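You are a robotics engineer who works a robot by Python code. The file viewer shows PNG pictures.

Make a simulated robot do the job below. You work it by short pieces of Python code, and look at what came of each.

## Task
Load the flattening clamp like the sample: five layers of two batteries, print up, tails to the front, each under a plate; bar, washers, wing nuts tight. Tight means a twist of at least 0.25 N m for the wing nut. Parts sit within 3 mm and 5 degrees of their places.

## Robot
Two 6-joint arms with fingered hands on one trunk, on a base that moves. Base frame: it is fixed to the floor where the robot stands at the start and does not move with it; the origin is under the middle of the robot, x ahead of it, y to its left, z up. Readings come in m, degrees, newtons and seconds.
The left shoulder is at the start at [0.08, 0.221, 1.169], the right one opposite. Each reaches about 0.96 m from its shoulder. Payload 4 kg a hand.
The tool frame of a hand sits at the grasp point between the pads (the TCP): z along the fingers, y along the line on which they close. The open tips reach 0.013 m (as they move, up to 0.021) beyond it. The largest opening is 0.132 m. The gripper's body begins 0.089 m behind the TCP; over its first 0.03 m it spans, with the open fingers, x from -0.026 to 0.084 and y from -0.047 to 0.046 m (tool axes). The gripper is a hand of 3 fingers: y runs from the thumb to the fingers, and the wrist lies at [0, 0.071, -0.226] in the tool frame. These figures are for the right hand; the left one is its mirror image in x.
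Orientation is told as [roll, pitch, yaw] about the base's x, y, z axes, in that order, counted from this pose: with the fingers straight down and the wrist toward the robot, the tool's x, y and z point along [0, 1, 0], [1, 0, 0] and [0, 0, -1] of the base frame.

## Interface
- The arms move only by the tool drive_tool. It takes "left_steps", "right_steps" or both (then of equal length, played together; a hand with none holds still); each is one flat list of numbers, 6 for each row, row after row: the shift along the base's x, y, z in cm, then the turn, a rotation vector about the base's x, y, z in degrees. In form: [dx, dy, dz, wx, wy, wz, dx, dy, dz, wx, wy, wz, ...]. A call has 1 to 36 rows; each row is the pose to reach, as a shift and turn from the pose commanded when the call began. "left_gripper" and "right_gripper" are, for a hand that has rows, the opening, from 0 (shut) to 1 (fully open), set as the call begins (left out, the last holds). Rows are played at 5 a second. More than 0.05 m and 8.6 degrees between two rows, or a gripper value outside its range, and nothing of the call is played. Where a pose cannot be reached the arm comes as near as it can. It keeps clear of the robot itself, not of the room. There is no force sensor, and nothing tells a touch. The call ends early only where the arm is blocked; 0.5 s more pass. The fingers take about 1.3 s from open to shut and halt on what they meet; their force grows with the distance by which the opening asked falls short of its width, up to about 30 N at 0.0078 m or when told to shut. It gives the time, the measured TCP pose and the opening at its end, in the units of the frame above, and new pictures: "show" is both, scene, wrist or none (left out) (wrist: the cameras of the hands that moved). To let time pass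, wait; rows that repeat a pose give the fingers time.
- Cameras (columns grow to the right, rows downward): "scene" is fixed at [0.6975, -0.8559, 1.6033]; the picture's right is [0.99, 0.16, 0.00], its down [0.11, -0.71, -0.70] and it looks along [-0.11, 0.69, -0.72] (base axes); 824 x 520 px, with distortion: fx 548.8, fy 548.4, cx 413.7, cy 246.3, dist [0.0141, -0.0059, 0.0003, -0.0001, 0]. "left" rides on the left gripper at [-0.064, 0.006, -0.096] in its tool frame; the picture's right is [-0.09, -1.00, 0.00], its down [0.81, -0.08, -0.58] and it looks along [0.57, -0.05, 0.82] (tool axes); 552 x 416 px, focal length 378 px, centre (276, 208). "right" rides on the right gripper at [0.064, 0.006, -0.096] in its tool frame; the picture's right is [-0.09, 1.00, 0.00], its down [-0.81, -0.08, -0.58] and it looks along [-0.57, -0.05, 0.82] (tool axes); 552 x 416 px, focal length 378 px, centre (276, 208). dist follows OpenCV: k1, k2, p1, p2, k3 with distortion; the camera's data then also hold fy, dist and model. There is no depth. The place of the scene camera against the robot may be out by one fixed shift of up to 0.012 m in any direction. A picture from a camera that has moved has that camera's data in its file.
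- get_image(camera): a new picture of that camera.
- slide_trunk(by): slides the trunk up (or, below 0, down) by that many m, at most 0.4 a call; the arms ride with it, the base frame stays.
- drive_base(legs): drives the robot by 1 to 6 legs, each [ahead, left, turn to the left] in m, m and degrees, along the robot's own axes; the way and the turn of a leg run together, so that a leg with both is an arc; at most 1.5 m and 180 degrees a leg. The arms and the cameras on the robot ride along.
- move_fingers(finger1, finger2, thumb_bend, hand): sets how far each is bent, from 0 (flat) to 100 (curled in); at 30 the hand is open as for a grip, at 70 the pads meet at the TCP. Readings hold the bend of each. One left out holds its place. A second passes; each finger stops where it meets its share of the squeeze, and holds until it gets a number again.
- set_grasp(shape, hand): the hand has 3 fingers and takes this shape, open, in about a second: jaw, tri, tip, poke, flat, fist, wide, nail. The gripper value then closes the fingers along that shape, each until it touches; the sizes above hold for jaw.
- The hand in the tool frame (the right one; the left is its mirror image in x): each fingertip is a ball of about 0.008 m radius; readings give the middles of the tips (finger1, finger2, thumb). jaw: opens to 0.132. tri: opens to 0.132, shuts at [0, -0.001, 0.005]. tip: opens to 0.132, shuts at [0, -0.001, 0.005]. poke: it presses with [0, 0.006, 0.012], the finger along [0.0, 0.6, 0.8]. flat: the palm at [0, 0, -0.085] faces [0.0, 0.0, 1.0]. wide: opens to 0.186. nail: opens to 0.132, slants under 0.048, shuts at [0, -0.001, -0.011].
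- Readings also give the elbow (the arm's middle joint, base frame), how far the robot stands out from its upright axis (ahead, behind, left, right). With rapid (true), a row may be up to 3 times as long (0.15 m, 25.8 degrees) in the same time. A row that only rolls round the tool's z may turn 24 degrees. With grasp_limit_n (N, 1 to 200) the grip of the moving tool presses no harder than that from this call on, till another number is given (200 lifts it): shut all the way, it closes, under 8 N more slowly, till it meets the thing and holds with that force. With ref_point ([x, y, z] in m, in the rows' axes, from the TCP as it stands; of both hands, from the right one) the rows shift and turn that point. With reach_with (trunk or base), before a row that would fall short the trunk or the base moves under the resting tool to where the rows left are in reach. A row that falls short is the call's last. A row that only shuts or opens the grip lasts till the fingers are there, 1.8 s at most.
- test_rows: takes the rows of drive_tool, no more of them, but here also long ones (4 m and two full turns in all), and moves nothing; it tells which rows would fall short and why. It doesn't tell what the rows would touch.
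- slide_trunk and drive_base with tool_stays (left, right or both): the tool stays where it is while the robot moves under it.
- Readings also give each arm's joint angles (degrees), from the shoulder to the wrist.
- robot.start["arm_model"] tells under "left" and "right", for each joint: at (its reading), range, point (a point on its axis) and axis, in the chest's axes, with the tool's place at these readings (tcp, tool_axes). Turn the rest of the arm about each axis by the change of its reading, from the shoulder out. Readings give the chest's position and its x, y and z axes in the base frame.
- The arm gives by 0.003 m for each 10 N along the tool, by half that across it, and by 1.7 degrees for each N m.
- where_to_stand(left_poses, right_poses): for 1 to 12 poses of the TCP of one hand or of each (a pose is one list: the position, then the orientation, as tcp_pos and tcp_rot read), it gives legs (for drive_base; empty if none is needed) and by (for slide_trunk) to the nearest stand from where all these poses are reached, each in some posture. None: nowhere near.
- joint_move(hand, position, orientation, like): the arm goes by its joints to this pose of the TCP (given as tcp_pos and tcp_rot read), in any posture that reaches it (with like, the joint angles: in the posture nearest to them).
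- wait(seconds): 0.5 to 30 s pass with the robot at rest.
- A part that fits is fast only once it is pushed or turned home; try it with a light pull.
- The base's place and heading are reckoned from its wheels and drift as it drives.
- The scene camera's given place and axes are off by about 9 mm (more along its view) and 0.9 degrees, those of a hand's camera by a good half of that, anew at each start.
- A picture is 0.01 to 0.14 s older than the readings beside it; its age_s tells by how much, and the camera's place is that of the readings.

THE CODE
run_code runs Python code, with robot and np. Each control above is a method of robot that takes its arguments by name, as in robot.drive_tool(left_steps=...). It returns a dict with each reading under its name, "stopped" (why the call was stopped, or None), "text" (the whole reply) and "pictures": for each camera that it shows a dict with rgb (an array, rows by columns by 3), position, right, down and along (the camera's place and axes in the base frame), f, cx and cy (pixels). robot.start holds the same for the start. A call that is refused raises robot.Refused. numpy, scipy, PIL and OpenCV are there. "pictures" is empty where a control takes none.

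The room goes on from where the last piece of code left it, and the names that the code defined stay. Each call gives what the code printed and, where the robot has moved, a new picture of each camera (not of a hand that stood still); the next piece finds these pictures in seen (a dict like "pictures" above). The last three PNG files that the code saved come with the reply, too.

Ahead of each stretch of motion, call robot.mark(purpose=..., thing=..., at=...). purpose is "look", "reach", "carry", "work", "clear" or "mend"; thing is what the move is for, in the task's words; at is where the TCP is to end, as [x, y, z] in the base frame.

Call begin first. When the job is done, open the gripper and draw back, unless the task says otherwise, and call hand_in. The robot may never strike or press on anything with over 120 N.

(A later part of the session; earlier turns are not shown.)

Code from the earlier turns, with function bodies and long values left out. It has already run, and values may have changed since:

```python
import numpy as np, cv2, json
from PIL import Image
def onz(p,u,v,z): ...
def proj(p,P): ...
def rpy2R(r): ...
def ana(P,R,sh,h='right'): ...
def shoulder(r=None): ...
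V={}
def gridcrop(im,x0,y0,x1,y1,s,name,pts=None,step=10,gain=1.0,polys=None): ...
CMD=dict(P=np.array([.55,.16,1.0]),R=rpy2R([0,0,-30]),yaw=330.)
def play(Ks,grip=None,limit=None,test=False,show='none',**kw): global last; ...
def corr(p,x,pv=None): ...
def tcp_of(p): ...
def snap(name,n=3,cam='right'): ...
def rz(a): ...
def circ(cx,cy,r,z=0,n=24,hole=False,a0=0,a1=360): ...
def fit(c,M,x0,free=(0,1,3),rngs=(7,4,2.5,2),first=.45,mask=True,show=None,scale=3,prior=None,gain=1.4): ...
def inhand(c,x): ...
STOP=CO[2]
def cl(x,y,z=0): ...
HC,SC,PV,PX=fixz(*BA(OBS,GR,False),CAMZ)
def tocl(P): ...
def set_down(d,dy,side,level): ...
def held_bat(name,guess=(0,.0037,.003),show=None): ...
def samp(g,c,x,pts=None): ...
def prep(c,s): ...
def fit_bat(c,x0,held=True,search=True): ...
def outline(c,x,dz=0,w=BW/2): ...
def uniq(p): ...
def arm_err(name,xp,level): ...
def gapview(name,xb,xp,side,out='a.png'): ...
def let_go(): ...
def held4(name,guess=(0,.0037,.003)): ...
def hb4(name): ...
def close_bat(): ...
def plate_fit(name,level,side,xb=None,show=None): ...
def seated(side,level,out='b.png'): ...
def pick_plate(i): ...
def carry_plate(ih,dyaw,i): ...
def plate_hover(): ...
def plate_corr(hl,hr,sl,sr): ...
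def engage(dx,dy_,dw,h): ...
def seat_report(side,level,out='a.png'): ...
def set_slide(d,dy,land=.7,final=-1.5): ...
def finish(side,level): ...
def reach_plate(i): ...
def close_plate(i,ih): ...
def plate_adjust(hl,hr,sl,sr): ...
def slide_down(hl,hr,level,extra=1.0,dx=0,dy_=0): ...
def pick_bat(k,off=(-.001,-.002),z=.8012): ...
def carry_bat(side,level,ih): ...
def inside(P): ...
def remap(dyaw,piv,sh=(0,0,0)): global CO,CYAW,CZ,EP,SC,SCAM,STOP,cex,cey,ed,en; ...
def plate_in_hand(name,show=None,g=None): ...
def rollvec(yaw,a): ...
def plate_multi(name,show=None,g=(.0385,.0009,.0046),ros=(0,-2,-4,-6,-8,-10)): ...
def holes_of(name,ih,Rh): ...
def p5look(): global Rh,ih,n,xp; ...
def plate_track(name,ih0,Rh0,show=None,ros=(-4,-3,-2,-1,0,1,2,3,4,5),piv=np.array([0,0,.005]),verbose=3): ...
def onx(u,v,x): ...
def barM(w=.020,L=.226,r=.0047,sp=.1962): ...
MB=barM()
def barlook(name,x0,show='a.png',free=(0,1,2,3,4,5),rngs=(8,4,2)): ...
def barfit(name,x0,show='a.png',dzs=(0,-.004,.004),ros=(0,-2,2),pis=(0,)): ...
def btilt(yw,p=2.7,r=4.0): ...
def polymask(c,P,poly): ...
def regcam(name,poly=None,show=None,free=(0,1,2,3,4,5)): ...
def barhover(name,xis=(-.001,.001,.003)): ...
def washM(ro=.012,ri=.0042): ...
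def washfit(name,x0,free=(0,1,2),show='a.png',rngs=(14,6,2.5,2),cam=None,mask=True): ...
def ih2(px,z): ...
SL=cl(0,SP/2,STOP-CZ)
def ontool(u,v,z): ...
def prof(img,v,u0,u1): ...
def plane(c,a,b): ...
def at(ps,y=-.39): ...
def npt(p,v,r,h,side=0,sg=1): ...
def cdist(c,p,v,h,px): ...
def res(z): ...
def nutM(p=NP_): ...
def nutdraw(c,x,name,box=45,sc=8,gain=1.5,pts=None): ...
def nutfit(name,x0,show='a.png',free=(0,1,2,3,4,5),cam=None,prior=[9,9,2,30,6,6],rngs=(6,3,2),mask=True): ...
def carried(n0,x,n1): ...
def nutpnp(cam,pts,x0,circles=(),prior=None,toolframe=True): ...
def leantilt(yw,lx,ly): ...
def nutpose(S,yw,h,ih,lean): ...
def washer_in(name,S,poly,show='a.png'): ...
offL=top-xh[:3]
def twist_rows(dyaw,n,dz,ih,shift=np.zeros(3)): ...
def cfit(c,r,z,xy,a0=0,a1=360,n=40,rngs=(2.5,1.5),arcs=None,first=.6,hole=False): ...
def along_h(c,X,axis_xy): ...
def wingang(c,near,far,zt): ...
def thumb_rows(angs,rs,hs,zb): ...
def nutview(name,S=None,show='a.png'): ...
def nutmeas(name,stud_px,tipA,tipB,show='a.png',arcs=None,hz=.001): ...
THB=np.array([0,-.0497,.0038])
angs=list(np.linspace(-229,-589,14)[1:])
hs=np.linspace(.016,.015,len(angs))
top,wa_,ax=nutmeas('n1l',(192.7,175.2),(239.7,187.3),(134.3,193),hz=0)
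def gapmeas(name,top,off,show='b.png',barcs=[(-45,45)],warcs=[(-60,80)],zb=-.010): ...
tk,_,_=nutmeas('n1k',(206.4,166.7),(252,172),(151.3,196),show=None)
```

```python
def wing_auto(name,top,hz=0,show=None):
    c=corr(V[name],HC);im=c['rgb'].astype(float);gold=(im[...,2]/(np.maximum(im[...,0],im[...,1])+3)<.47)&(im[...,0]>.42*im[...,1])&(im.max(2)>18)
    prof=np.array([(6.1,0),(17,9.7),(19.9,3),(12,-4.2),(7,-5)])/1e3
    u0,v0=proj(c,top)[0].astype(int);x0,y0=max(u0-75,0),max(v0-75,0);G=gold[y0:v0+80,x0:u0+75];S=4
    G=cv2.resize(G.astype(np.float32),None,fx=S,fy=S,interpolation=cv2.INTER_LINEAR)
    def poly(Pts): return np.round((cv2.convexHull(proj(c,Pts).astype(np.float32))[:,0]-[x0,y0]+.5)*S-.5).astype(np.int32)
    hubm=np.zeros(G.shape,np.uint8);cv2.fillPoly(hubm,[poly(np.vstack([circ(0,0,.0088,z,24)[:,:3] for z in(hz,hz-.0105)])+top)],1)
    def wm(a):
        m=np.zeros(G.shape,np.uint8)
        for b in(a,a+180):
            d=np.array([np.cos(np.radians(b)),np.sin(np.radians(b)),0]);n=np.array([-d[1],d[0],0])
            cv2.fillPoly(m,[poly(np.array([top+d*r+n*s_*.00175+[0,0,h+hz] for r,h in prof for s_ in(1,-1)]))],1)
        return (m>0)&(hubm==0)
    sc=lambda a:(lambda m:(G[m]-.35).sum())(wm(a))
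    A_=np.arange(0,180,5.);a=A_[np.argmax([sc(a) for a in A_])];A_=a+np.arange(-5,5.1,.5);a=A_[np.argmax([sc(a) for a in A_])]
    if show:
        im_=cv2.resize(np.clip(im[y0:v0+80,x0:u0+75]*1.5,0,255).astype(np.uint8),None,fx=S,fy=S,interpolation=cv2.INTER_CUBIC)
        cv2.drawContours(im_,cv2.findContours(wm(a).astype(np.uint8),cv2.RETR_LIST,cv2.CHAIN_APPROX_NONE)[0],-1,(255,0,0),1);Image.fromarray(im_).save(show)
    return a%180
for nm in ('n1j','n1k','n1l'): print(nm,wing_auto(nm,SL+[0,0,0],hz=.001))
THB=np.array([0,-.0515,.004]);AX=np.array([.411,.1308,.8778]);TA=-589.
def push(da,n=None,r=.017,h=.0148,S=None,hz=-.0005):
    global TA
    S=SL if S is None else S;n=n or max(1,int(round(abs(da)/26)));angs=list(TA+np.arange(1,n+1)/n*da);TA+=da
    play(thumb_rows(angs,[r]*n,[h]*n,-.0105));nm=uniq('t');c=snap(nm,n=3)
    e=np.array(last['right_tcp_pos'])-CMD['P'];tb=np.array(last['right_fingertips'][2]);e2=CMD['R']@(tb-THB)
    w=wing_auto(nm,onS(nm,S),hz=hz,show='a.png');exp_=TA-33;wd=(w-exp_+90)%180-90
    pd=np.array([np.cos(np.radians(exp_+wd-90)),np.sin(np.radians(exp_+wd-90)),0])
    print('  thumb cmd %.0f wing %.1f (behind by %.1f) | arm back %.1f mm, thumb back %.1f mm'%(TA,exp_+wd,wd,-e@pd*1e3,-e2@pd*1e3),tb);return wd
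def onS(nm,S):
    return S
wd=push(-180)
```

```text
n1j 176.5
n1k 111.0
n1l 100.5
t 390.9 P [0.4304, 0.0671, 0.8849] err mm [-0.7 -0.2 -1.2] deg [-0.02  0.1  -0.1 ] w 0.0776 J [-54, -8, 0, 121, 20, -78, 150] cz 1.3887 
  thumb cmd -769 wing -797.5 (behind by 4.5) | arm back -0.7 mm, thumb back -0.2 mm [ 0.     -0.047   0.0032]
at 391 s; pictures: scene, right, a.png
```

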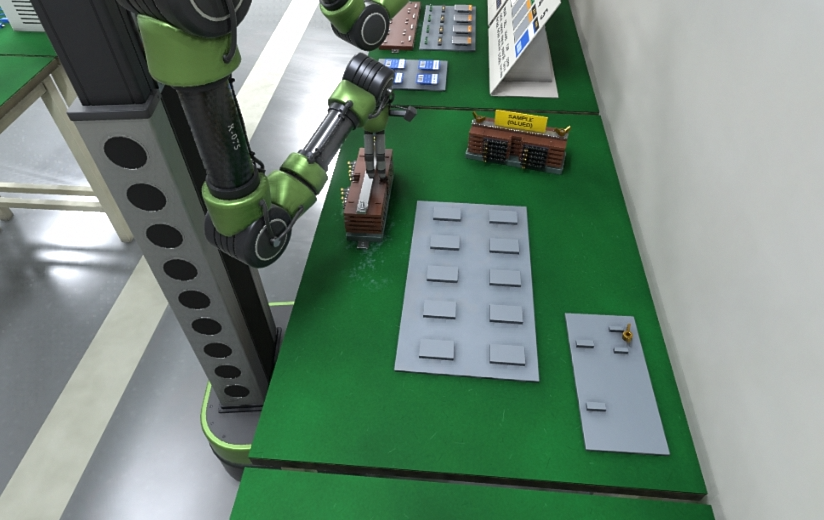

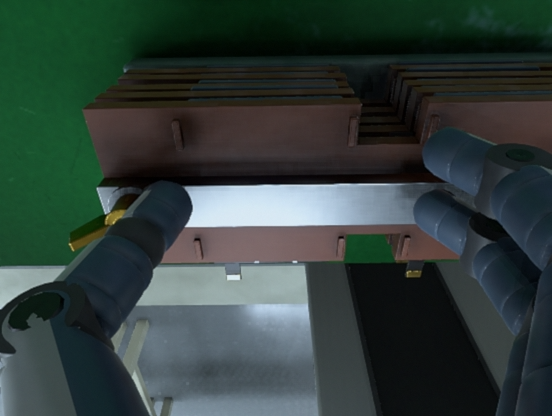

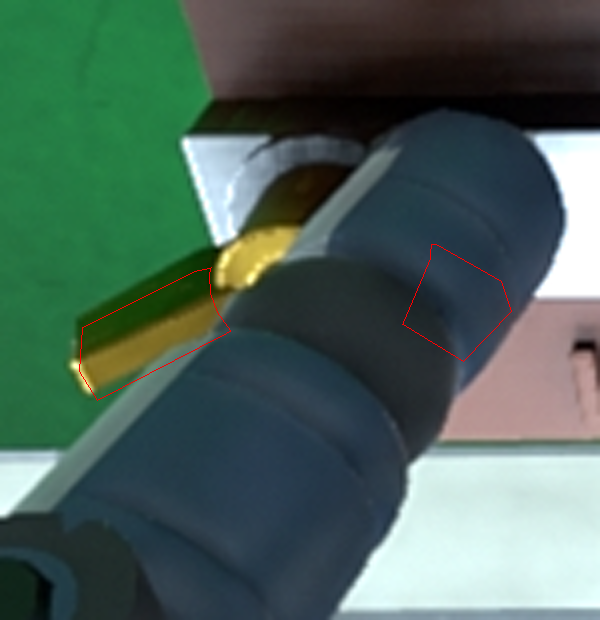

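```python
THB=np.array([0,-.0492,.0037])
def push(da,n=None,r=.017,h=.0148,S=None,hz=-.0005):
    global TA
    S=SL if S is None else S;n=n or max(1,int(round(abs(da)/26)));angs=list(TA+np.arange(1,n+1)/n*da);TA+=da
    play(thumb_rows(angs,[r]*n,[h]*n,-.0105));nm=uniq('t');c=snap(nm,n=3)
    e=np.array(last['right_tcp_pos'])-CMD['P']-E0;tb=np.array(last['right_fingertips'][2]);e2=CMD['R']@(tb-THB)
    w=wing_auto(nm,S,hz=hz,show='a.png');exp_=TA-33;wd=(w-exp_+90)%180-90
    pd=np.array([np.cos(np.radians(exp_+wd-90)),np.sin(np.radians(exp_+wd-90)),0])
    print('  ',nm,'thumb cmd %.0f wing %.1f (behind by %.1f) | arm back %.1f mm, thumb back %.1f mm'%(TA,exp_+wd,wd,-e@pd*1e3,-e2@pd*1e3),tb);return wd,-e@pd*1e3
E0=np.array([-.0012,.0003,-.002])
for i in range(7):
    wd,back=push(-40,n=2)
    if wd>16 or back>3.2: break
```

```text
t 392.0 P [0.4213, 0.0652, 0.8848] err mm [ 1.5 -0.2 -1. ] deg [-0.1  -0.02 -0.3 ] w 0.0788 J [-56, -9, 0, 122, 19, -78, 152] cz 1.3887 
   t103 thumb cmd -809 wing -844.5 (behind by -2.5) | arm back 2.4 mm, thumb back 1.6 mm [-0.0003 -0.0466  0.0043]
t 393.0 P [0.4083, 0.0678, 0.8828] err mm [-0.5 -1.3 -3. ] deg [ 0.02 -0.1   0.  ] w 0.0786 J [-58, -9, 0, 122, 18, -77, 153] cz 1.3876 
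   t104 thumb cmd -849 wing -881.5 (behind by 0.5) | arm back 1.8 mm, thumb back 2.5 mm [-0.0003 -0.0466  0.0043]
t 394.1 P [0.4011, 0.0779, 0.8837] err mm [-1.8 -1.2 -2.1] deg [-0.12  0.08  0.1 ] w 0.0797 J [-60, -8, 0, 120, 17, -77, 155] cz 1.3876 
   t105 thumb cmd -889 wing -929.5 (behind by -7.5) | arm back 1.6 mm, thumb back 0.1 mm [ 0.0004 -0.0487  0.0046]
t 395.2 P [0.4028, 0.0897, 0.8841] err mm [-1.9 -0.9 -1.7] deg [-0.12  0.08  0.3 ] w 0.0822 J [-60, -6, 0, 119, 17, -77, 155] cz 1.3868 
   t106 thumb cmd -929 wing -961.5 (behind by 0.5) | arm back 1.2 mm, thumb back -0.4 mm [-0.0001 -0.0509  0.0042]
t 396.1 P [0.4096, 0.0984, 0.8833] err mm [-3.9  0.2 -2.5] deg [-0.12  0.08  0.4 ] w 0.0797 J [-59, -4, 0, 117, 18, -77, 154] cz 1.3869 
   t107 thumb cmd -969 wing -992.5 (behind by 9.5) | arm back 2.6 mm, thumb back 0.3 mm [-0.0002 -0.0496  0.0039]
t 397.1 P [0.4222, 0.1, 0.8835] err mm [-2.9  1.6 -2.3] deg [-0.12  0.08  0.4 ] w 0.0801 J [-58, -3, 0, 116, 19, -78, 152] cz 1.3868 
   t108 thumb cmd -1009 wing -1029.0 (behind by 13.0) | arm back 2.1 mm, thumb back 0.4 mm [-0.0002 -0.0496  0.0039]
t 398.1 P [0.4318, 0.0927, 0.8856] err mm [-2.3  1.6 -0.2] deg [0.08 0.12 0.3 ] w 0.0809 J [-55, -4, 0, 117, 20, -78, 150] cz 1.3872 
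   t109 thumb cmd -1049 wing -1070.5 (behind by 11.5) | arm back 1.5 mm, thumb back -0.1 mm [-0.0001 -0.0491  0.0037]
at 398 s; pictures: scene, right, a.png
```

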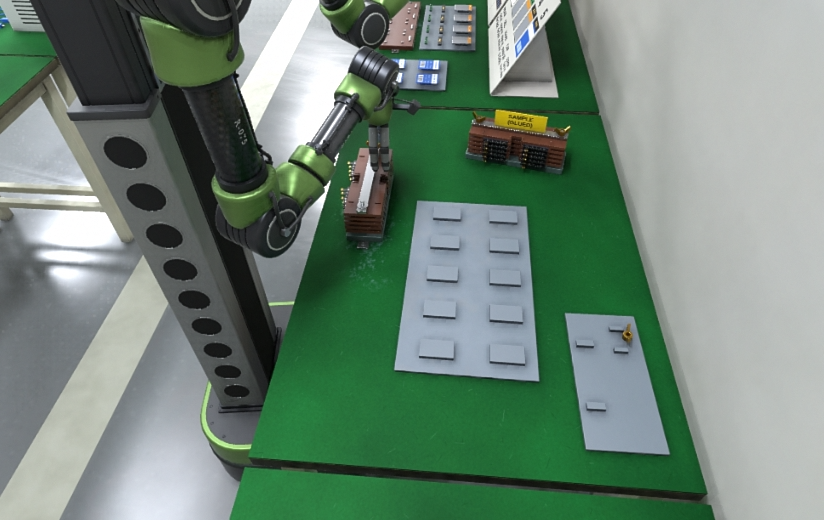

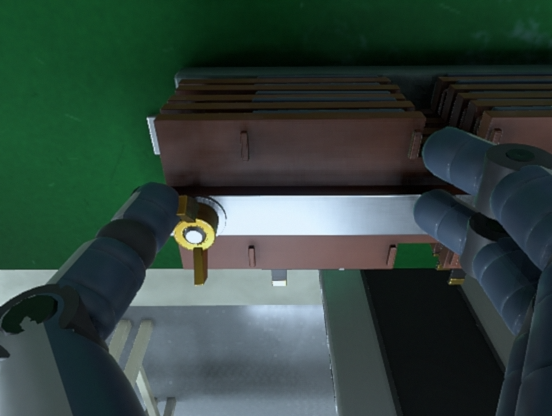

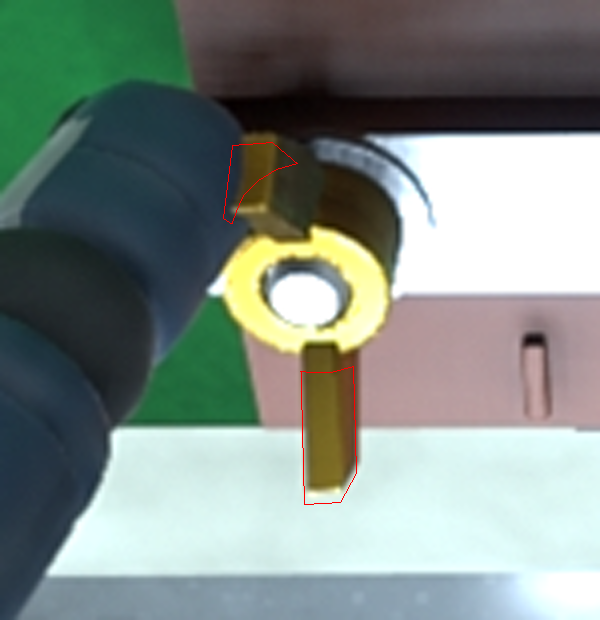

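```python
c=snap('n1m',n=10)
u,v=proj(c,SL)[0].astype(int)
gridcrop(c['rgb'],u-40,v-55,u+50,v+55,9,'c.png',gain=1.0)
c6=corr(V['t106'],HC);u,v=proj(c6,SL)[0].astype(int);print(u,v)
gridcrop(c6['rgb'],u-55,v-55,u+55,v+45,9,'b.png',gain=1.8)
```

```text
184 165
at 398 s; pictures: c.png, b.png
```

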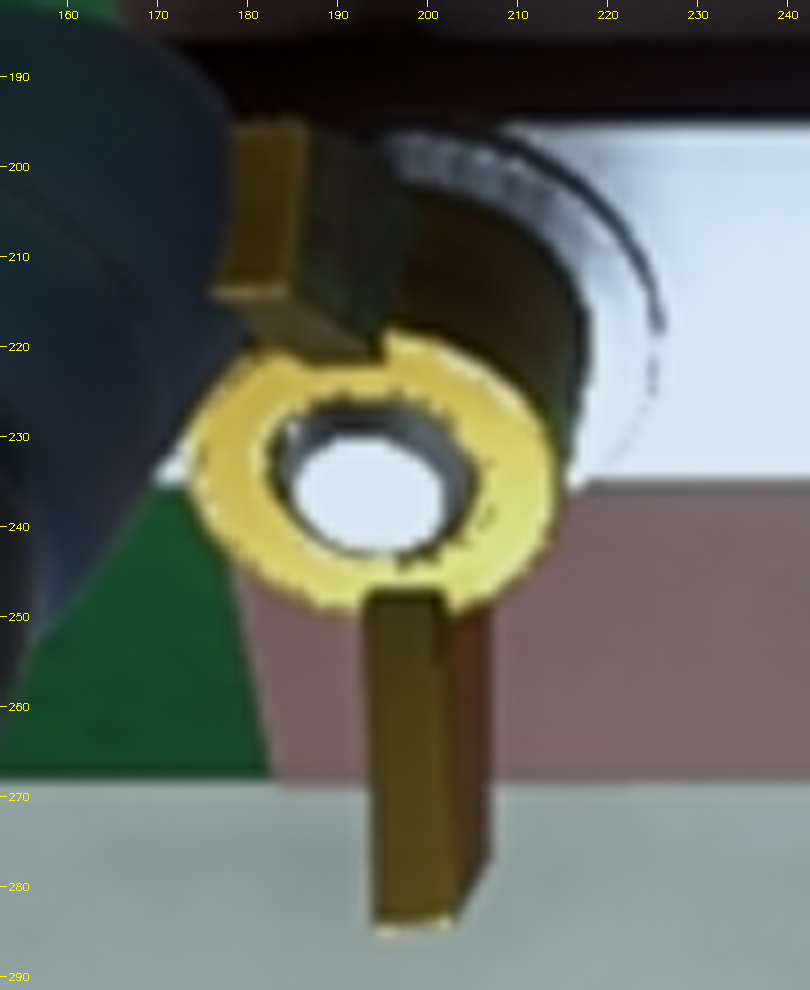

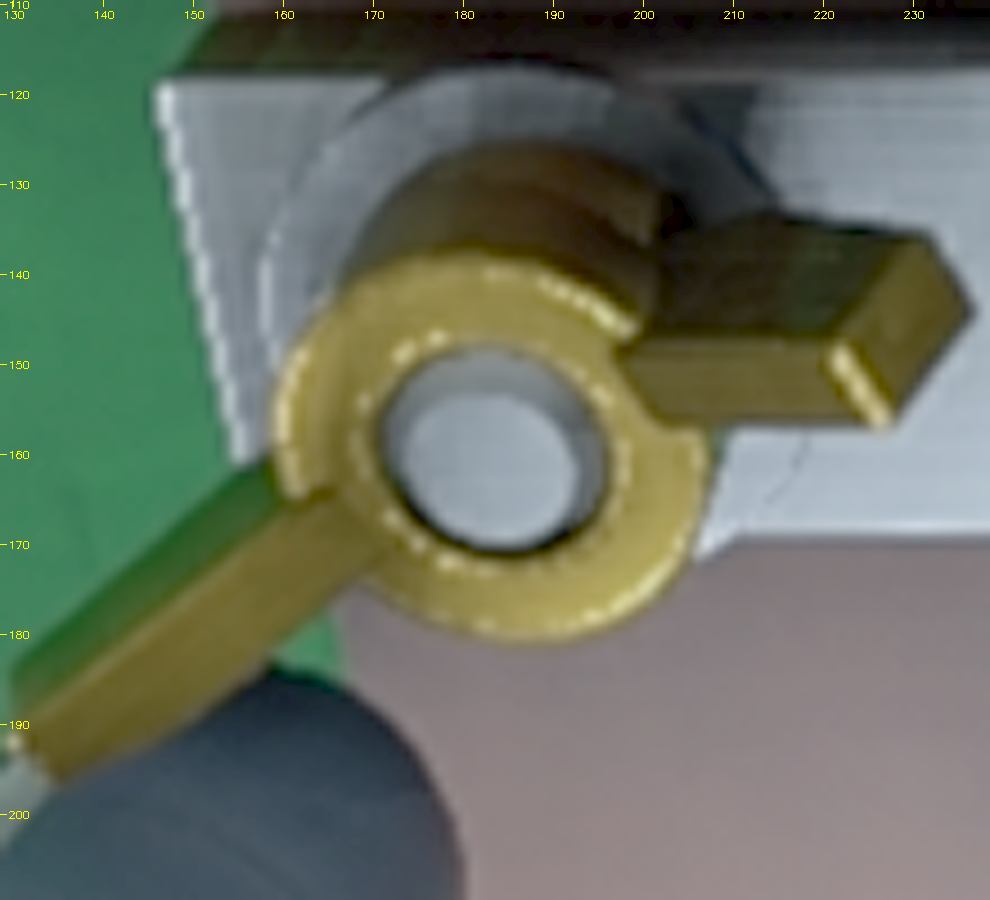

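```python
t6,w6,_=nutmeas('t106',(183,161.8),(224,152.5),(133,194.3),show=None,hz=-.001);gapmeas('t106',t6,offL,'a.png',zb=-.0115,barcs=[(-50,15)],warcs=[(-70,30)])
top,wa_,ax=nutmeas('n1m',(193.7,236.5),(180,214),(198.5,284.7),show=None,hz=-.0013);gapmeas('n1m',top,offL,'b.png',zb=-.0118,barcs=[(5,75)],warcs=[(5,85)])
```

```text
wing -58.9 span 33.6 | hub-stud -1.02 (lat -0.20) bore-stud -0.94 (42, 42, 0.57) (30, 32, 0.35) (39, 42, 0.26) | thumb ang 151.1 r 20.3 z 3.5
axis in command frame [0.4429 0.1313 0.8781]
hub bottom -12.06 (lat 0.12) washer -12.32 (lat 0.34) gap 0.26 (13, 18, 0.08) (18, 27, 0.23)
wing 9.0 span 33.5 | hub-stud -1.48 (lat -0.20) bore-stud -1.71 (42, 42, 0.41) (28, 32, 0.4) (39, 42, 0.43) | thumb ang 35.0 r 17.8 z 4.7
axis in command frame [0.4109 0.1293 0.8774]
hub bottom -12.17 (lat 1.14) washer -12.04 (lat 0.46) gap -0.13 (11, 19, 0.55) (9, 22, 0.6)
at 398 s; pictures: a.png, b.png
```

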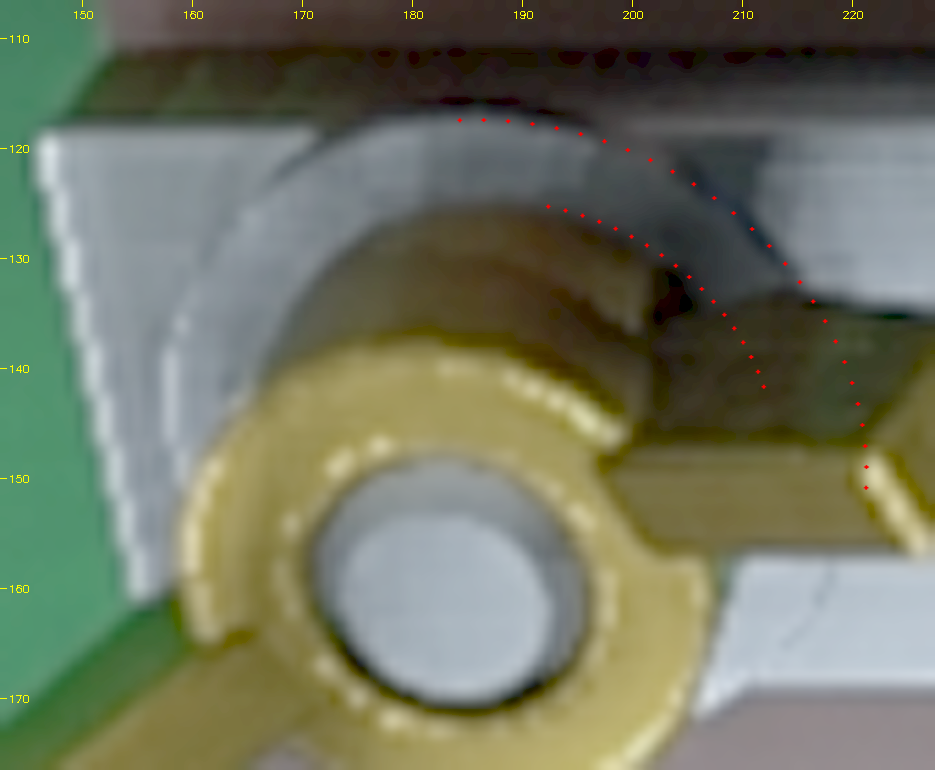

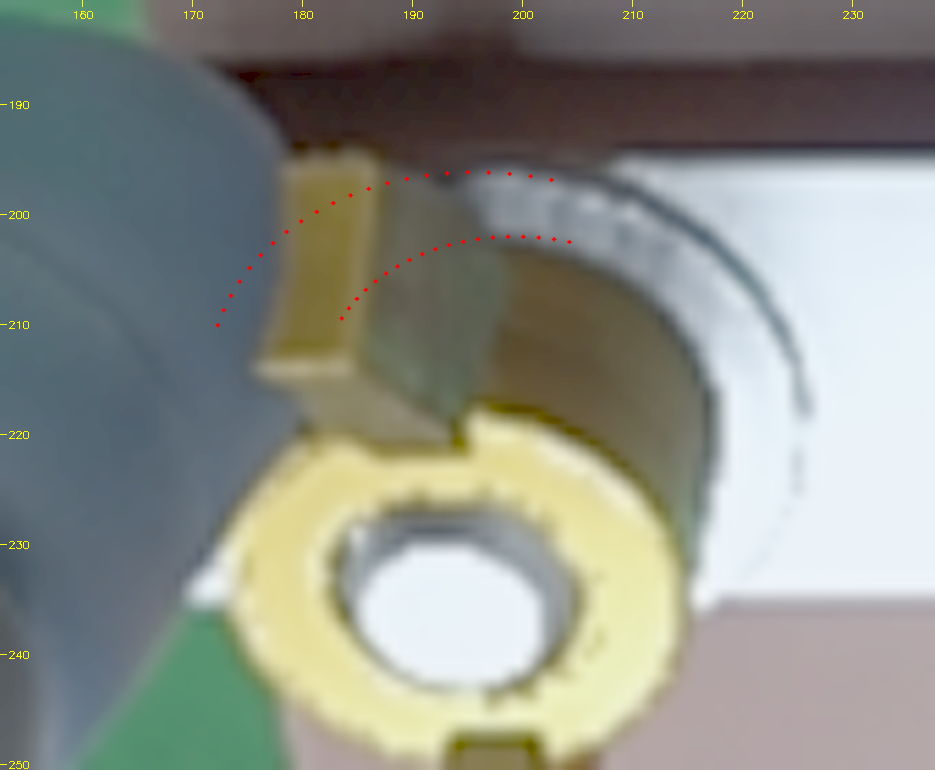

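```python
for i in range(5):
    wd,back=push(-35,n=2,hz=-.0017,h=.0145)
    if wd>19 or back>3.3: break
```

```text
t 399.3 P [0.436, 0.0854, 0.8852] err mm [-0.5  4.2 -0.3] deg [0.2  0.03 0.1 ] w 0.0808 J [-54, -5, 0, 118, 21, -78, 150] cz 1.3872 
   t110 thumb cmd -1084 wing -1102.5 (behind by 14.5) | arm back 3.9 mm, thumb back -0.3 mm [-0.0002 -0.049   0.0048]
at 399 s; pictures: scene, right, a.png
```

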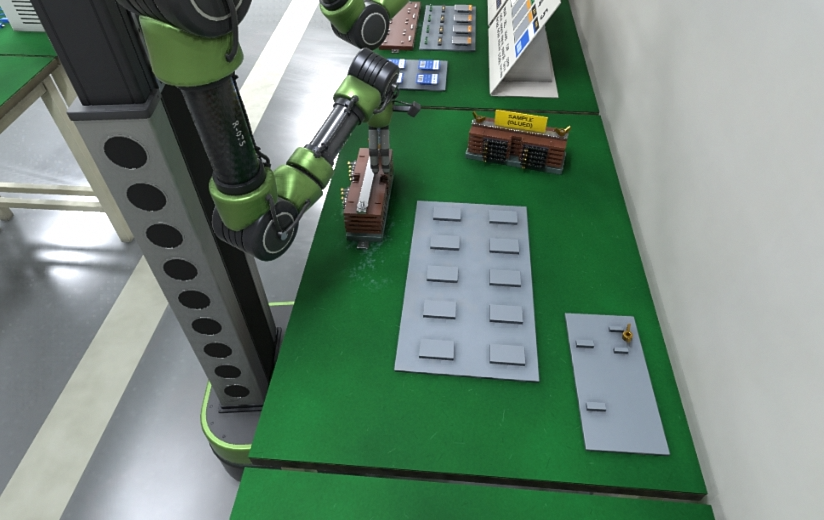

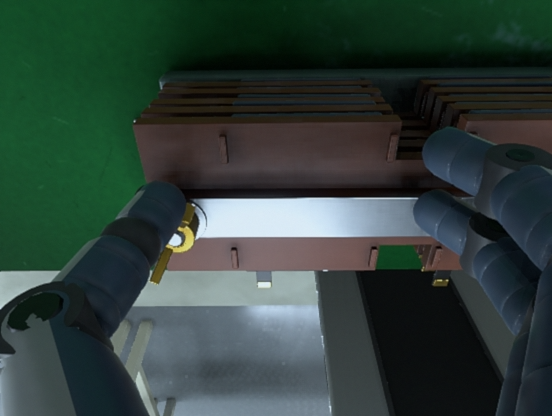

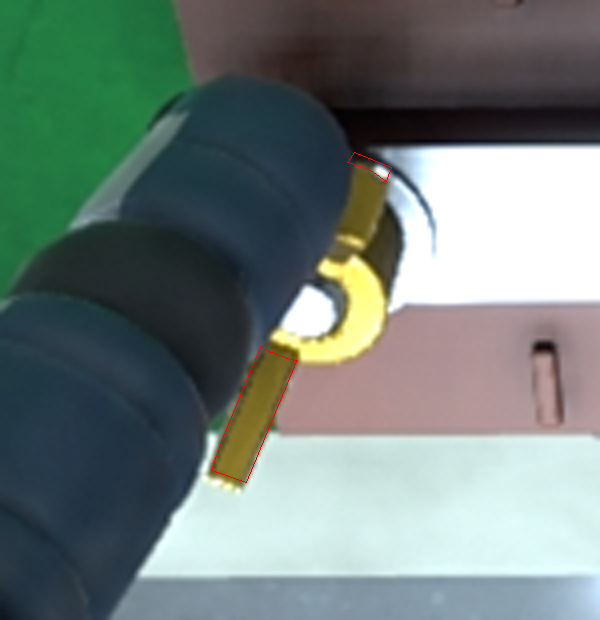

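```python
wd,back=push(-30,n=2,hz=-.0017,h=.0145)
```

```text
t 400.4 P [0.4326, 0.0755, 0.8848] err mm [-1.   2.7 -0.7] deg [ 0.2   0.03 -0.1 ] w 0.0788 J [-54, -7, 0, 120, 20, -78, 150] cz 1.3876 
   t111 thumb cmd -1114 wing -1102.5 (behind by 44.5) | arm back 2.2 mm, thumb back -1.0 mm [ 0.     -0.048   0.0038]
at 400 s; pictures: scene, right, a.png
```

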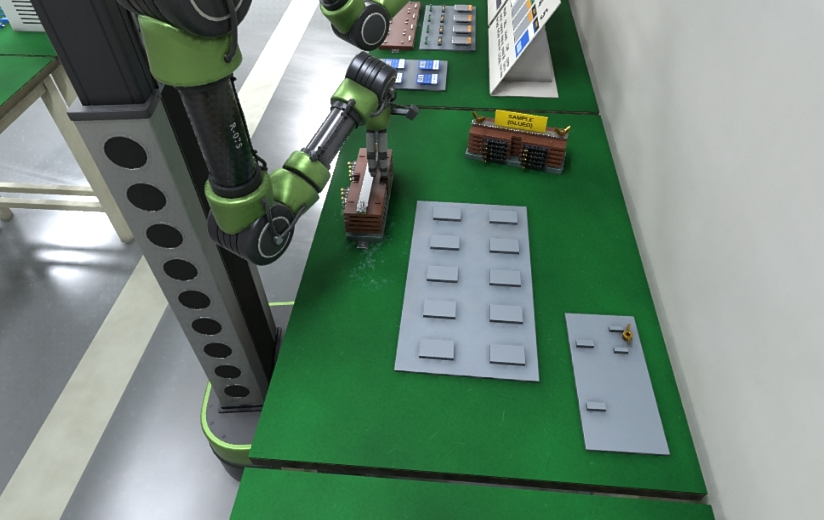

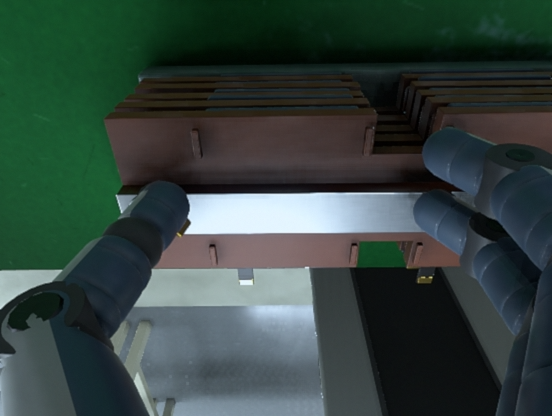

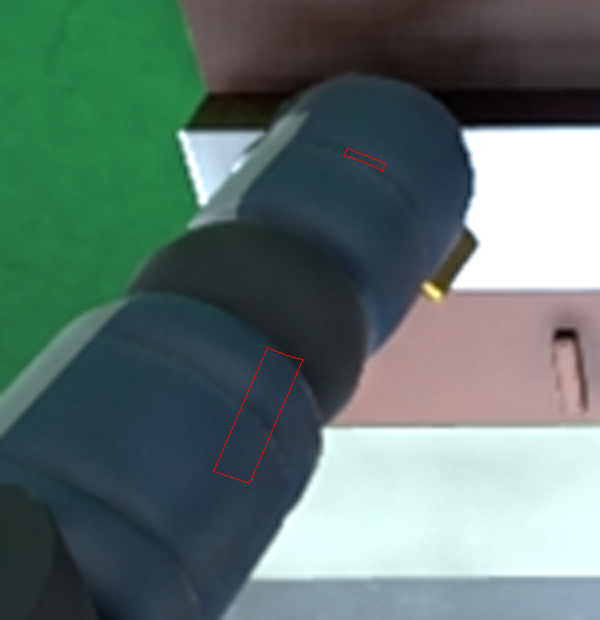

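```python
THPOLY=np.array([(0,416),(0,290),(55,275),(95,240),(140,183),(170,180),(189,203),(176,238),(150,275),(118,330),(160,416)])
def wing_auto(name,top,hz=0,show=None,near=None):
    c=corr(V[name],HC);im=c['rgb'].astype(float);gold=(im[...,2]/(np.maximum(im[...,0],im[...,1])+3)<.47)&(im[...,0]>.42*im[...,1])&(im.max(2)>18)
    tm=np.zeros(gold.shape,np.uint8);cv2.fillPoly(tm,[THPOLY.astype(np.int32)],1)
    Wt=np.where(gold,.65,np.where(tm>0,0,-.35))
    prof=np.array([(6.1,0),(17,9.7),(19.9,3),(12,-4.2),(7,-5)])/1e3
    u0,v0=proj(c,top)[0].astype(int);x0,y0=max(u0-75,0),max(v0-75,0);G=Wt[y0:v0+80,x0:u0+75];S=4
    G=cv2.resize(G.astype(np.float32),None,fx=S,fy=S,interpolation=cv2.INTER_LINEAR)
    def poly(Pts): return np.round((cv2.convexHull(proj(c,Pts).astype(np.float32))[:,0]-[x0,y0]+.5)*S-.5).astype(np.int32)
    hubm=np.zeros(G.shape,np.uint8);cv2.fillPoly(hubm,[poly(np.vstack([circ(0,0,.0088,z,24)[:,:3] for z in(hz,hz-.0105)])+top)],1)
    def wm(a):
        m=np.zeros(G.shape,np.uint8)
        for b in(a,a+180):
            d=np.array([np.cos(np.radians(b)),np.sin(np.radians(b)),0]);n=np.array([-d[1],d[0],0])
            cv2.fillPoly(m,[poly(np.array([top+d*r+n*s_*.00175+[0,0,h+hz] for r,h in prof for s_ in(1,-1)]))],1)
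        return (m>0)&(hubm==0)
    sc=lambda a:G[wm(a)].sum()
    A_=np.arange(0,180,4.);a=A_[np.argmax([sc(a) for a in A_])];A_=a+np.arange(-4,4.1,.5);a=A_[np.argmax([sc(a) for a in A_])]
    if show:
        im_=cv2.resize(np.clip(im[y0:v0+80,x0:u0+75]*1.5,0,255).astype(np.uint8),None,fx=S,fy=S,interpolation=cv2.INTER_CUBIC)
        cv2.drawContours(im_,cv2.findContours(wm(a).astype(np.uint8),cv2.RETR_LIST,cv2.CHAIN_APPROX_NONE)[0],-1,(255,0,0),1);Image.fromarray(im_).save(show)
    return a%180
print(wing_auto('t111',SL,hz=-.0017)-180)
for i in range(5):
    wd,back=push(-38,n=2,hz=-.002,h=.0143)
    if wd>20 or back>4: break
```

```text
-44.0
t 401.4 P [0.426, 0.0696, 0.8842] err mm [ 1.2  3.4 -1.1] deg [ 0.03 -0.2  -0.3 ] w 0.0792 J [-55, -8, 0, 121, 20, -78, 151] cz 1.3877 
   t112 thumb cmd -1152 wing -1170.5 (behind by 14.5) | arm back 2.4 mm, thumb back 0.2 mm [ 0.     -0.048   0.0038]
t 402.6 P [0.4167, 0.0669, 0.8837] err mm [ 3.   0.5 -1.6] deg [ 0.02 -0.1  -0.4 ] w 0.0766 J [-57, -9, 0, 122, 19, -77, 152] cz 1.389 
   t113 thumb cmd -1190 wing -1205.0 (behind by 18.0) | arm back 3.3 mm, thumb back 3.0 mm [ 0.0003 -0.0452  0.0039]
t 403.6 P [0.4044, 0.0711, 0.884] err mm [-0.7 -2.2 -1.3] deg [-0.08 -0.12 -0.2 ] w 0.079 J [-59, -8, 0, 121, 18, -77, 154] cz 1.3869 
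   t114 thumb cmd -1228 wing -1260.5 (behind by 0.5) | arm back 2.5 mm, thumb back 1.4 mm [-0.0008 -0.0479  0.0043]
t 404.6 P [0.4005, 0.0855, 0.8829] err mm [-2.1  1.4 -2.4] deg [-0.21  0.06  0.1 ] w 0.08 J [-60, -7, 0, 120, 17, -77, 155] cz 1.3888 
   t115 thumb cmd -1266 wing -1306.5 (behind by -7.5) | arm back -0.1 mm, thumb back -0.4 mm [ 0.0004 -0.0493  0.004 ]
t 405.7 P [0.4049, 0.096, 0.8832] err mm [-2.4  1.8 -2.1] deg [-0.21  0.06  0.5 ] w 0.0826 J [-60, -5, 0, 118, 18, -77, 154] cz 1.3888 
   t116 thumb cmd -1304 wing -1329.0 (behind by 8.0) | arm back 0.6 mm, thumb back -0.0 mm [-0.0003 -0.0509  0.0047]
at 406 s; pictures: scene, right, a.png
```

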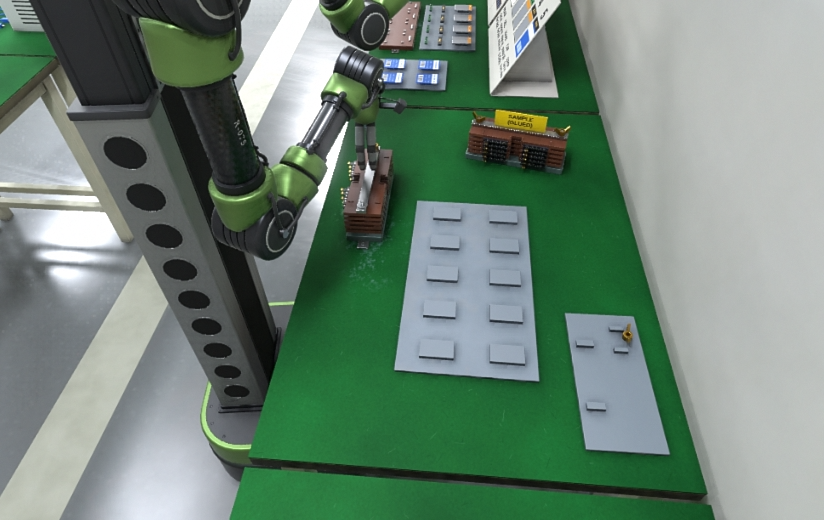

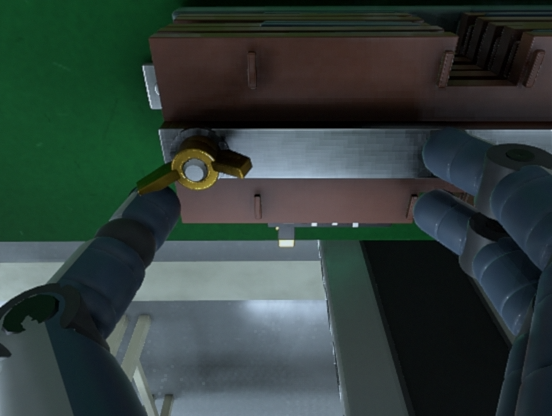

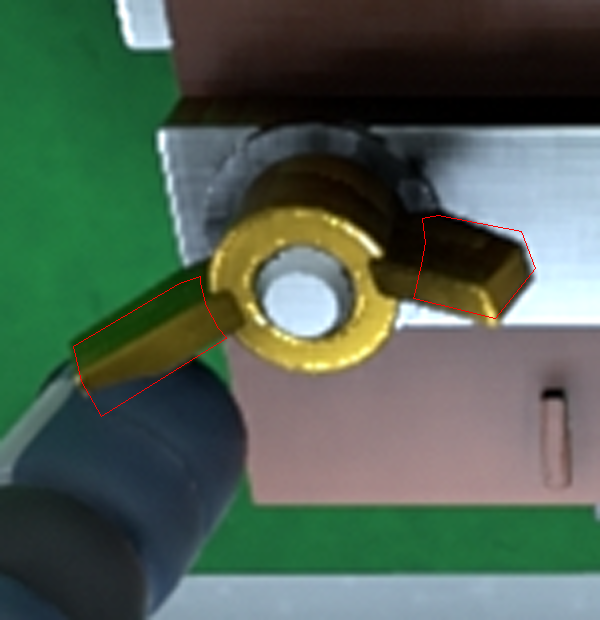

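```python
s=snap('s_t116',n=16,cam='scene')
A_=gridcrop(V['s_n1e']['rgb'],335,175,400,245,9,None,gain=1.2);B_=gridcrop(s['rgb'],335,175,400,245,9,None,gain=1.2)
Image.fromarray(np.hstack([A_,B_])).save('b.png')
c=snap('n1n',n=10);u,v=proj(c,SL)[0].astype(int)
gridcrop(c['rgb'],u-65,v-55,u+65,v+45,8,'c.png',gain=1.8)
for nm in('n1l','t106','n1n'):
    cc=corr(V[nm],HC);x,q=fit(cc,MB,np.r_[cl(0,0,.0687),5.6,0,0],free=(0,1,2,3),rngs=(6,3,2));x,q=fit(cc,MB,x,free=(0,1,2,3,4),rngs=(2,2));print(nm,'bar',tocl(x).round(1),x[3:].round(2),q)
```

```text
n1l bar [-1.3 -2.4 66.8] [5.14 0.96 0.  ] (42, 136, 0.21)
t106 bar [ 0.4 -1.4 66.3] [5.09 1.14 0.  ] (51, 136, 0.17)
n1n bar [-1.1 -1.3 67.9] [ 5.23 -0.48  0.  ] (45, 136, 0.21)
at 406 s; pictures: b.png, c.png
```

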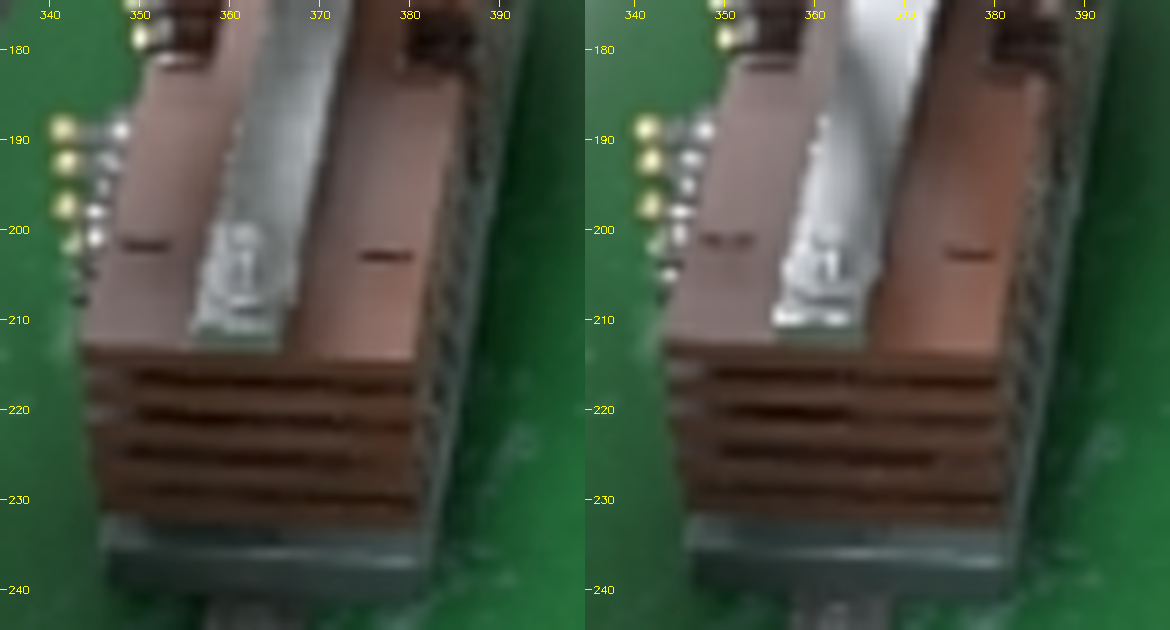

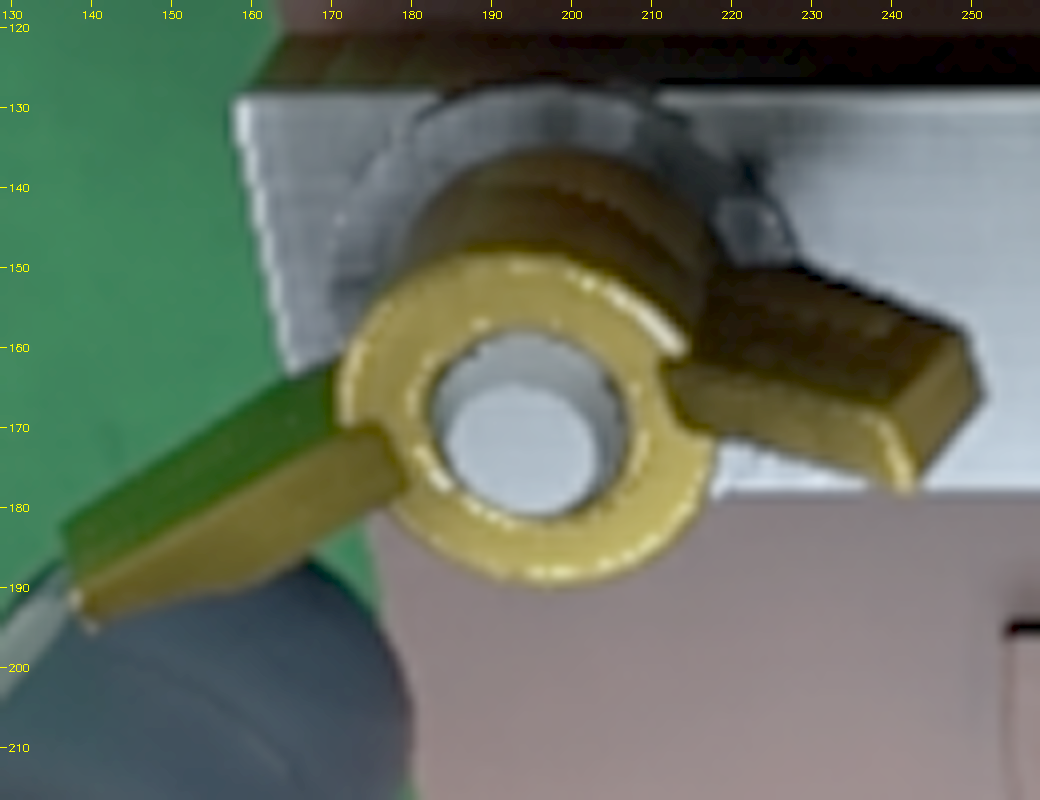

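```python
top,wa_,ax=nutmeas('n1n',(193.7,172.8),(240.3,173),(140.3,195),show=None,hz=-.0023)
cb3=corr(V['b3'],HC);gridcrop(cb3['rgb'],190,270,310,415,7,'a.png',gain=1.7)
cb2=corr(V['b2'],HC);gridcrop(cb2['rgb'],190,235,310,375,7,'b.png',gain=1.7)
s=corr(V['s_t116'],SC);gridcrop(s['rgb'],595,310,650,360,18,'c.png',gain=1.1)
```

```text
wing -70.8 span 33.9 | hub-stud -2.38 (lat -0.00) bore-stud -2.40 (34, 42, 0.6) (32, 32, 0.21) (37, 42, 0.3) | thumb ang 137.3 r 19.0 z 3.4
axis in command frame [0.412  0.1312 0.8773]
at 406 s; pictures: a.png, b.png, c.png
```

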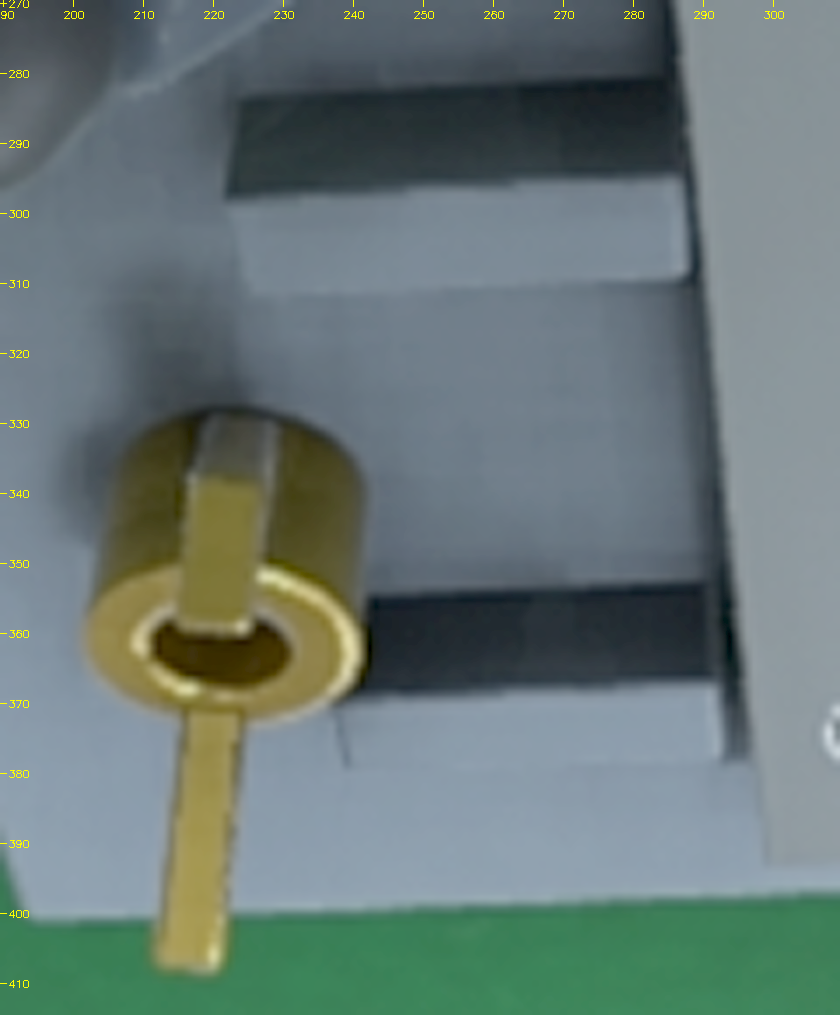

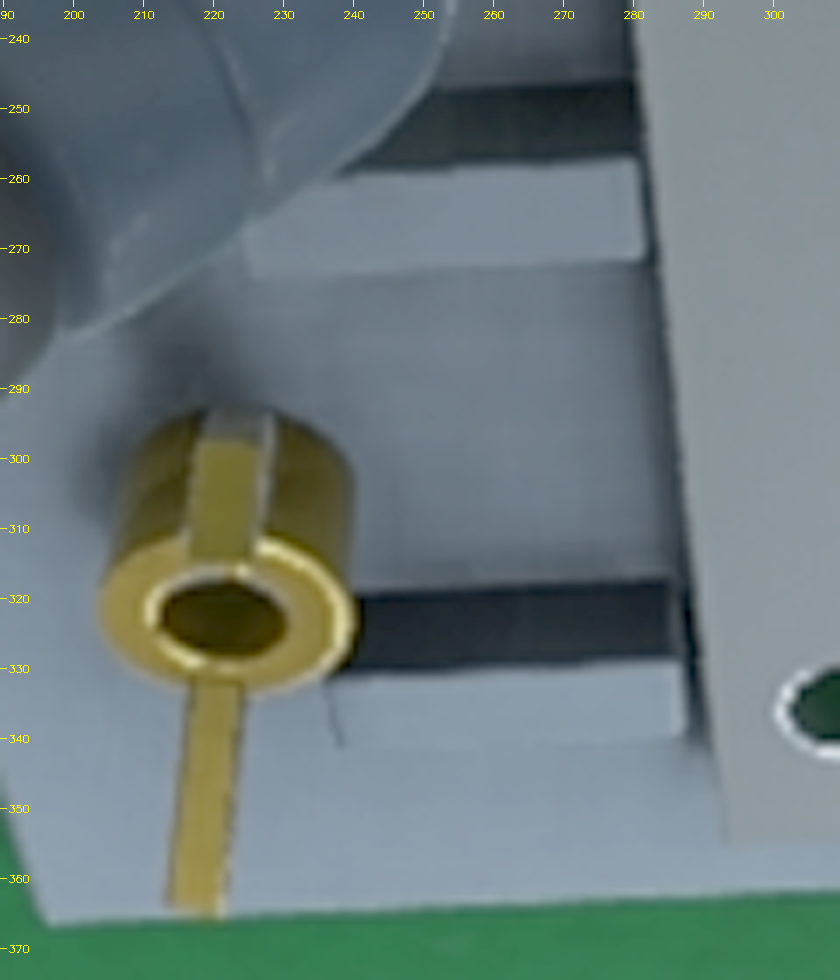

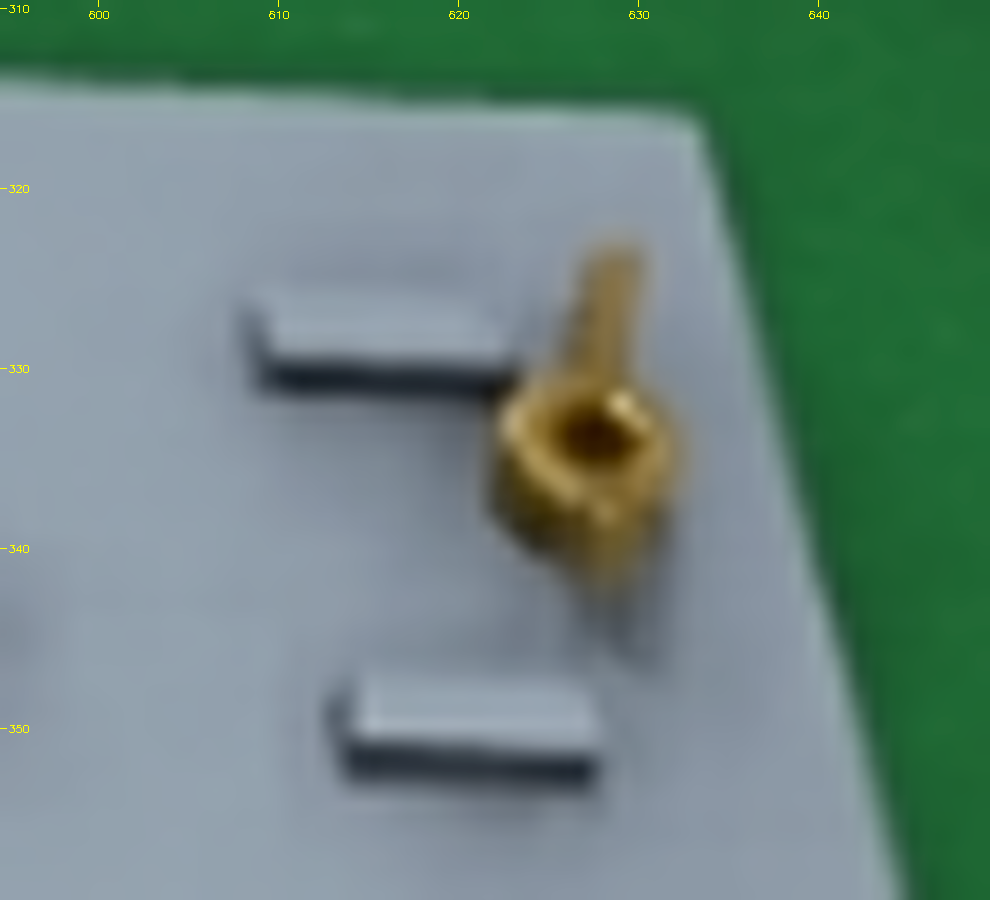

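```python
ZT=.7853
def vert(c,pb,pt,z0):
    B=onz(c,*pb,z0);h=along_h(c,onz(c,*pt,z0+.006),B[:2])[0]-z0;return B,h
for nm,pb,pt in [('A wall',(223.7,283.7),(221.5,297.8)),('A bar',(285.5,280),(287,294.5)),('B bar',(290.2,352.6),(291.8,366.5)),('B mid',(245,354.5),(244.5,368.8))]:
    B,h=vert(cb3,pb,pt,ZT);print(nm,B.round(4),round(h*1e3,1))
HB=.007
blkA=np.array([onz(cb3,*p,ZT+HB) for p in [(221.5,297.8),(287,294.5),(288,309.3),(224.8,312)]])
blkB=np.array([onz(cb3,*p,ZT+HB) for p in [(237.3,369),(291.8,366.5),(292.6,378),(239.3,379.5)]])
n2=onz(cb3,221.3,361.3,ZT+.0106);w2ang=wingang(cb3,(216.3,408),(220.2,359.3),ZT+.0202)
print('nut',n2.round(4),w2ang)
F=rz(7.4)[:2,:2]
print('A',(((blkA-n2)[:,:2]@F)*1e3).round(1).tolist());print('B',(((blkB-n2)[:,:2]@F)*1e3).round(1).tolist())
print('tray edge',[(((onz(cb3,*p,ZT)-n2)[:2]@F)*1e3).round(1).tolist() for p in[(194.5,401.5),(120,200)]])
sh=shoulder()
for yw in (186,188,190,192,195,200): print(yw,ana([.9505,-.246,.785],rpy2R([0,0,yw]),sh).round(0),ana([.9505,-.246,.815],rpy2R([0,0,yw]),sh).round(0))
print(robot.start['arm_model']['right'])
```

```text
A wall [ 0.9486 -0.2802  0.7853] 7.0
A bar [ 0.9252 -0.2831  0.7853] 7.3
B bar [ 0.9205 -0.238   0.7853] 6.8
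B mid [ 0.9406 -0.2357  0.7853] 7.0
nut [ 0.9496 -0.2464  0.7959] (np.float64(84.97671622849003), np.float64(0.03420447860376892))
A [[-5.3, -33.4], [-29.3, -33.0], [-29.1, -25.0], [-5.2, -25.6]]
B [[-4.6, 11.6], [-28.2, 11.8], [-28.0, 20.5], [-4.3, 19.6]]
tray edge [[23.3, 48.7], [21.8, -74.1]]
186 [  4.  52.   2.  43. 178.] [  4.  59.   1.  49. 178.]
188 [  4.  52.   4.  44. 174.] [  4.  59.   3.  49. 175.]
190 [  4.  52.   6.  44. 171.] [  4.  59.   5.  49. 172.]
192 [  4.  52.   8.  44. 168.] [  4.  59.   7.  50. 169.]
195 [  3.  52.  11.  44. 163.] [  3.  59.  10.  50. 165.]
200 [  3.  51.  16.  45. 155.] [  3.  58.  14.  51. 157.]
{'at': [-5.13, 79.27, 0.0, 126.01, -3.65, 114.8, 2.4], 'range': [[-107.0, 107.0], [-66.0, 124.0], [0.0, 0.0], [2.0, 147.0], [-164.0, 164.0], [-115.0, 115.0], [-172.0, 172.0]], 'point': [[0.0765, -0.2221, 0.1037], [0.0767, -0.222, 0.0001], [0.1869, -0.2121, -0.0205], [0.4508, -0.1884, -0.0313], [0.4381, -0.1896, 0.0838], [0.3386, -0.1987, 0.2938], [0.2938, -0.1987, 0.24]], 'axis': [[0.0028, 0.001, -1.0], [0.0895, -0.996, -0.0008], [0.0, 0.0, 0.0], [0.0895, -0.996, -0.0008], [-0.4279, -0.0391, 0.903], [0.0321, -0.9991, -0.0281], [-0.6405, 0.0011, -0.7679]], 'slides': [False, False, False, False, False, False, False], 'tcp': [0.2686, -0.1984, 0.068], 'tool_axes': [[0.0001, 1.0, 0.0013], [1.0, -0.0001, 0.0029], [0.0029, 0.0013, -1.0]]}
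at 406 s; pictures: none, as the robot has not moved
```

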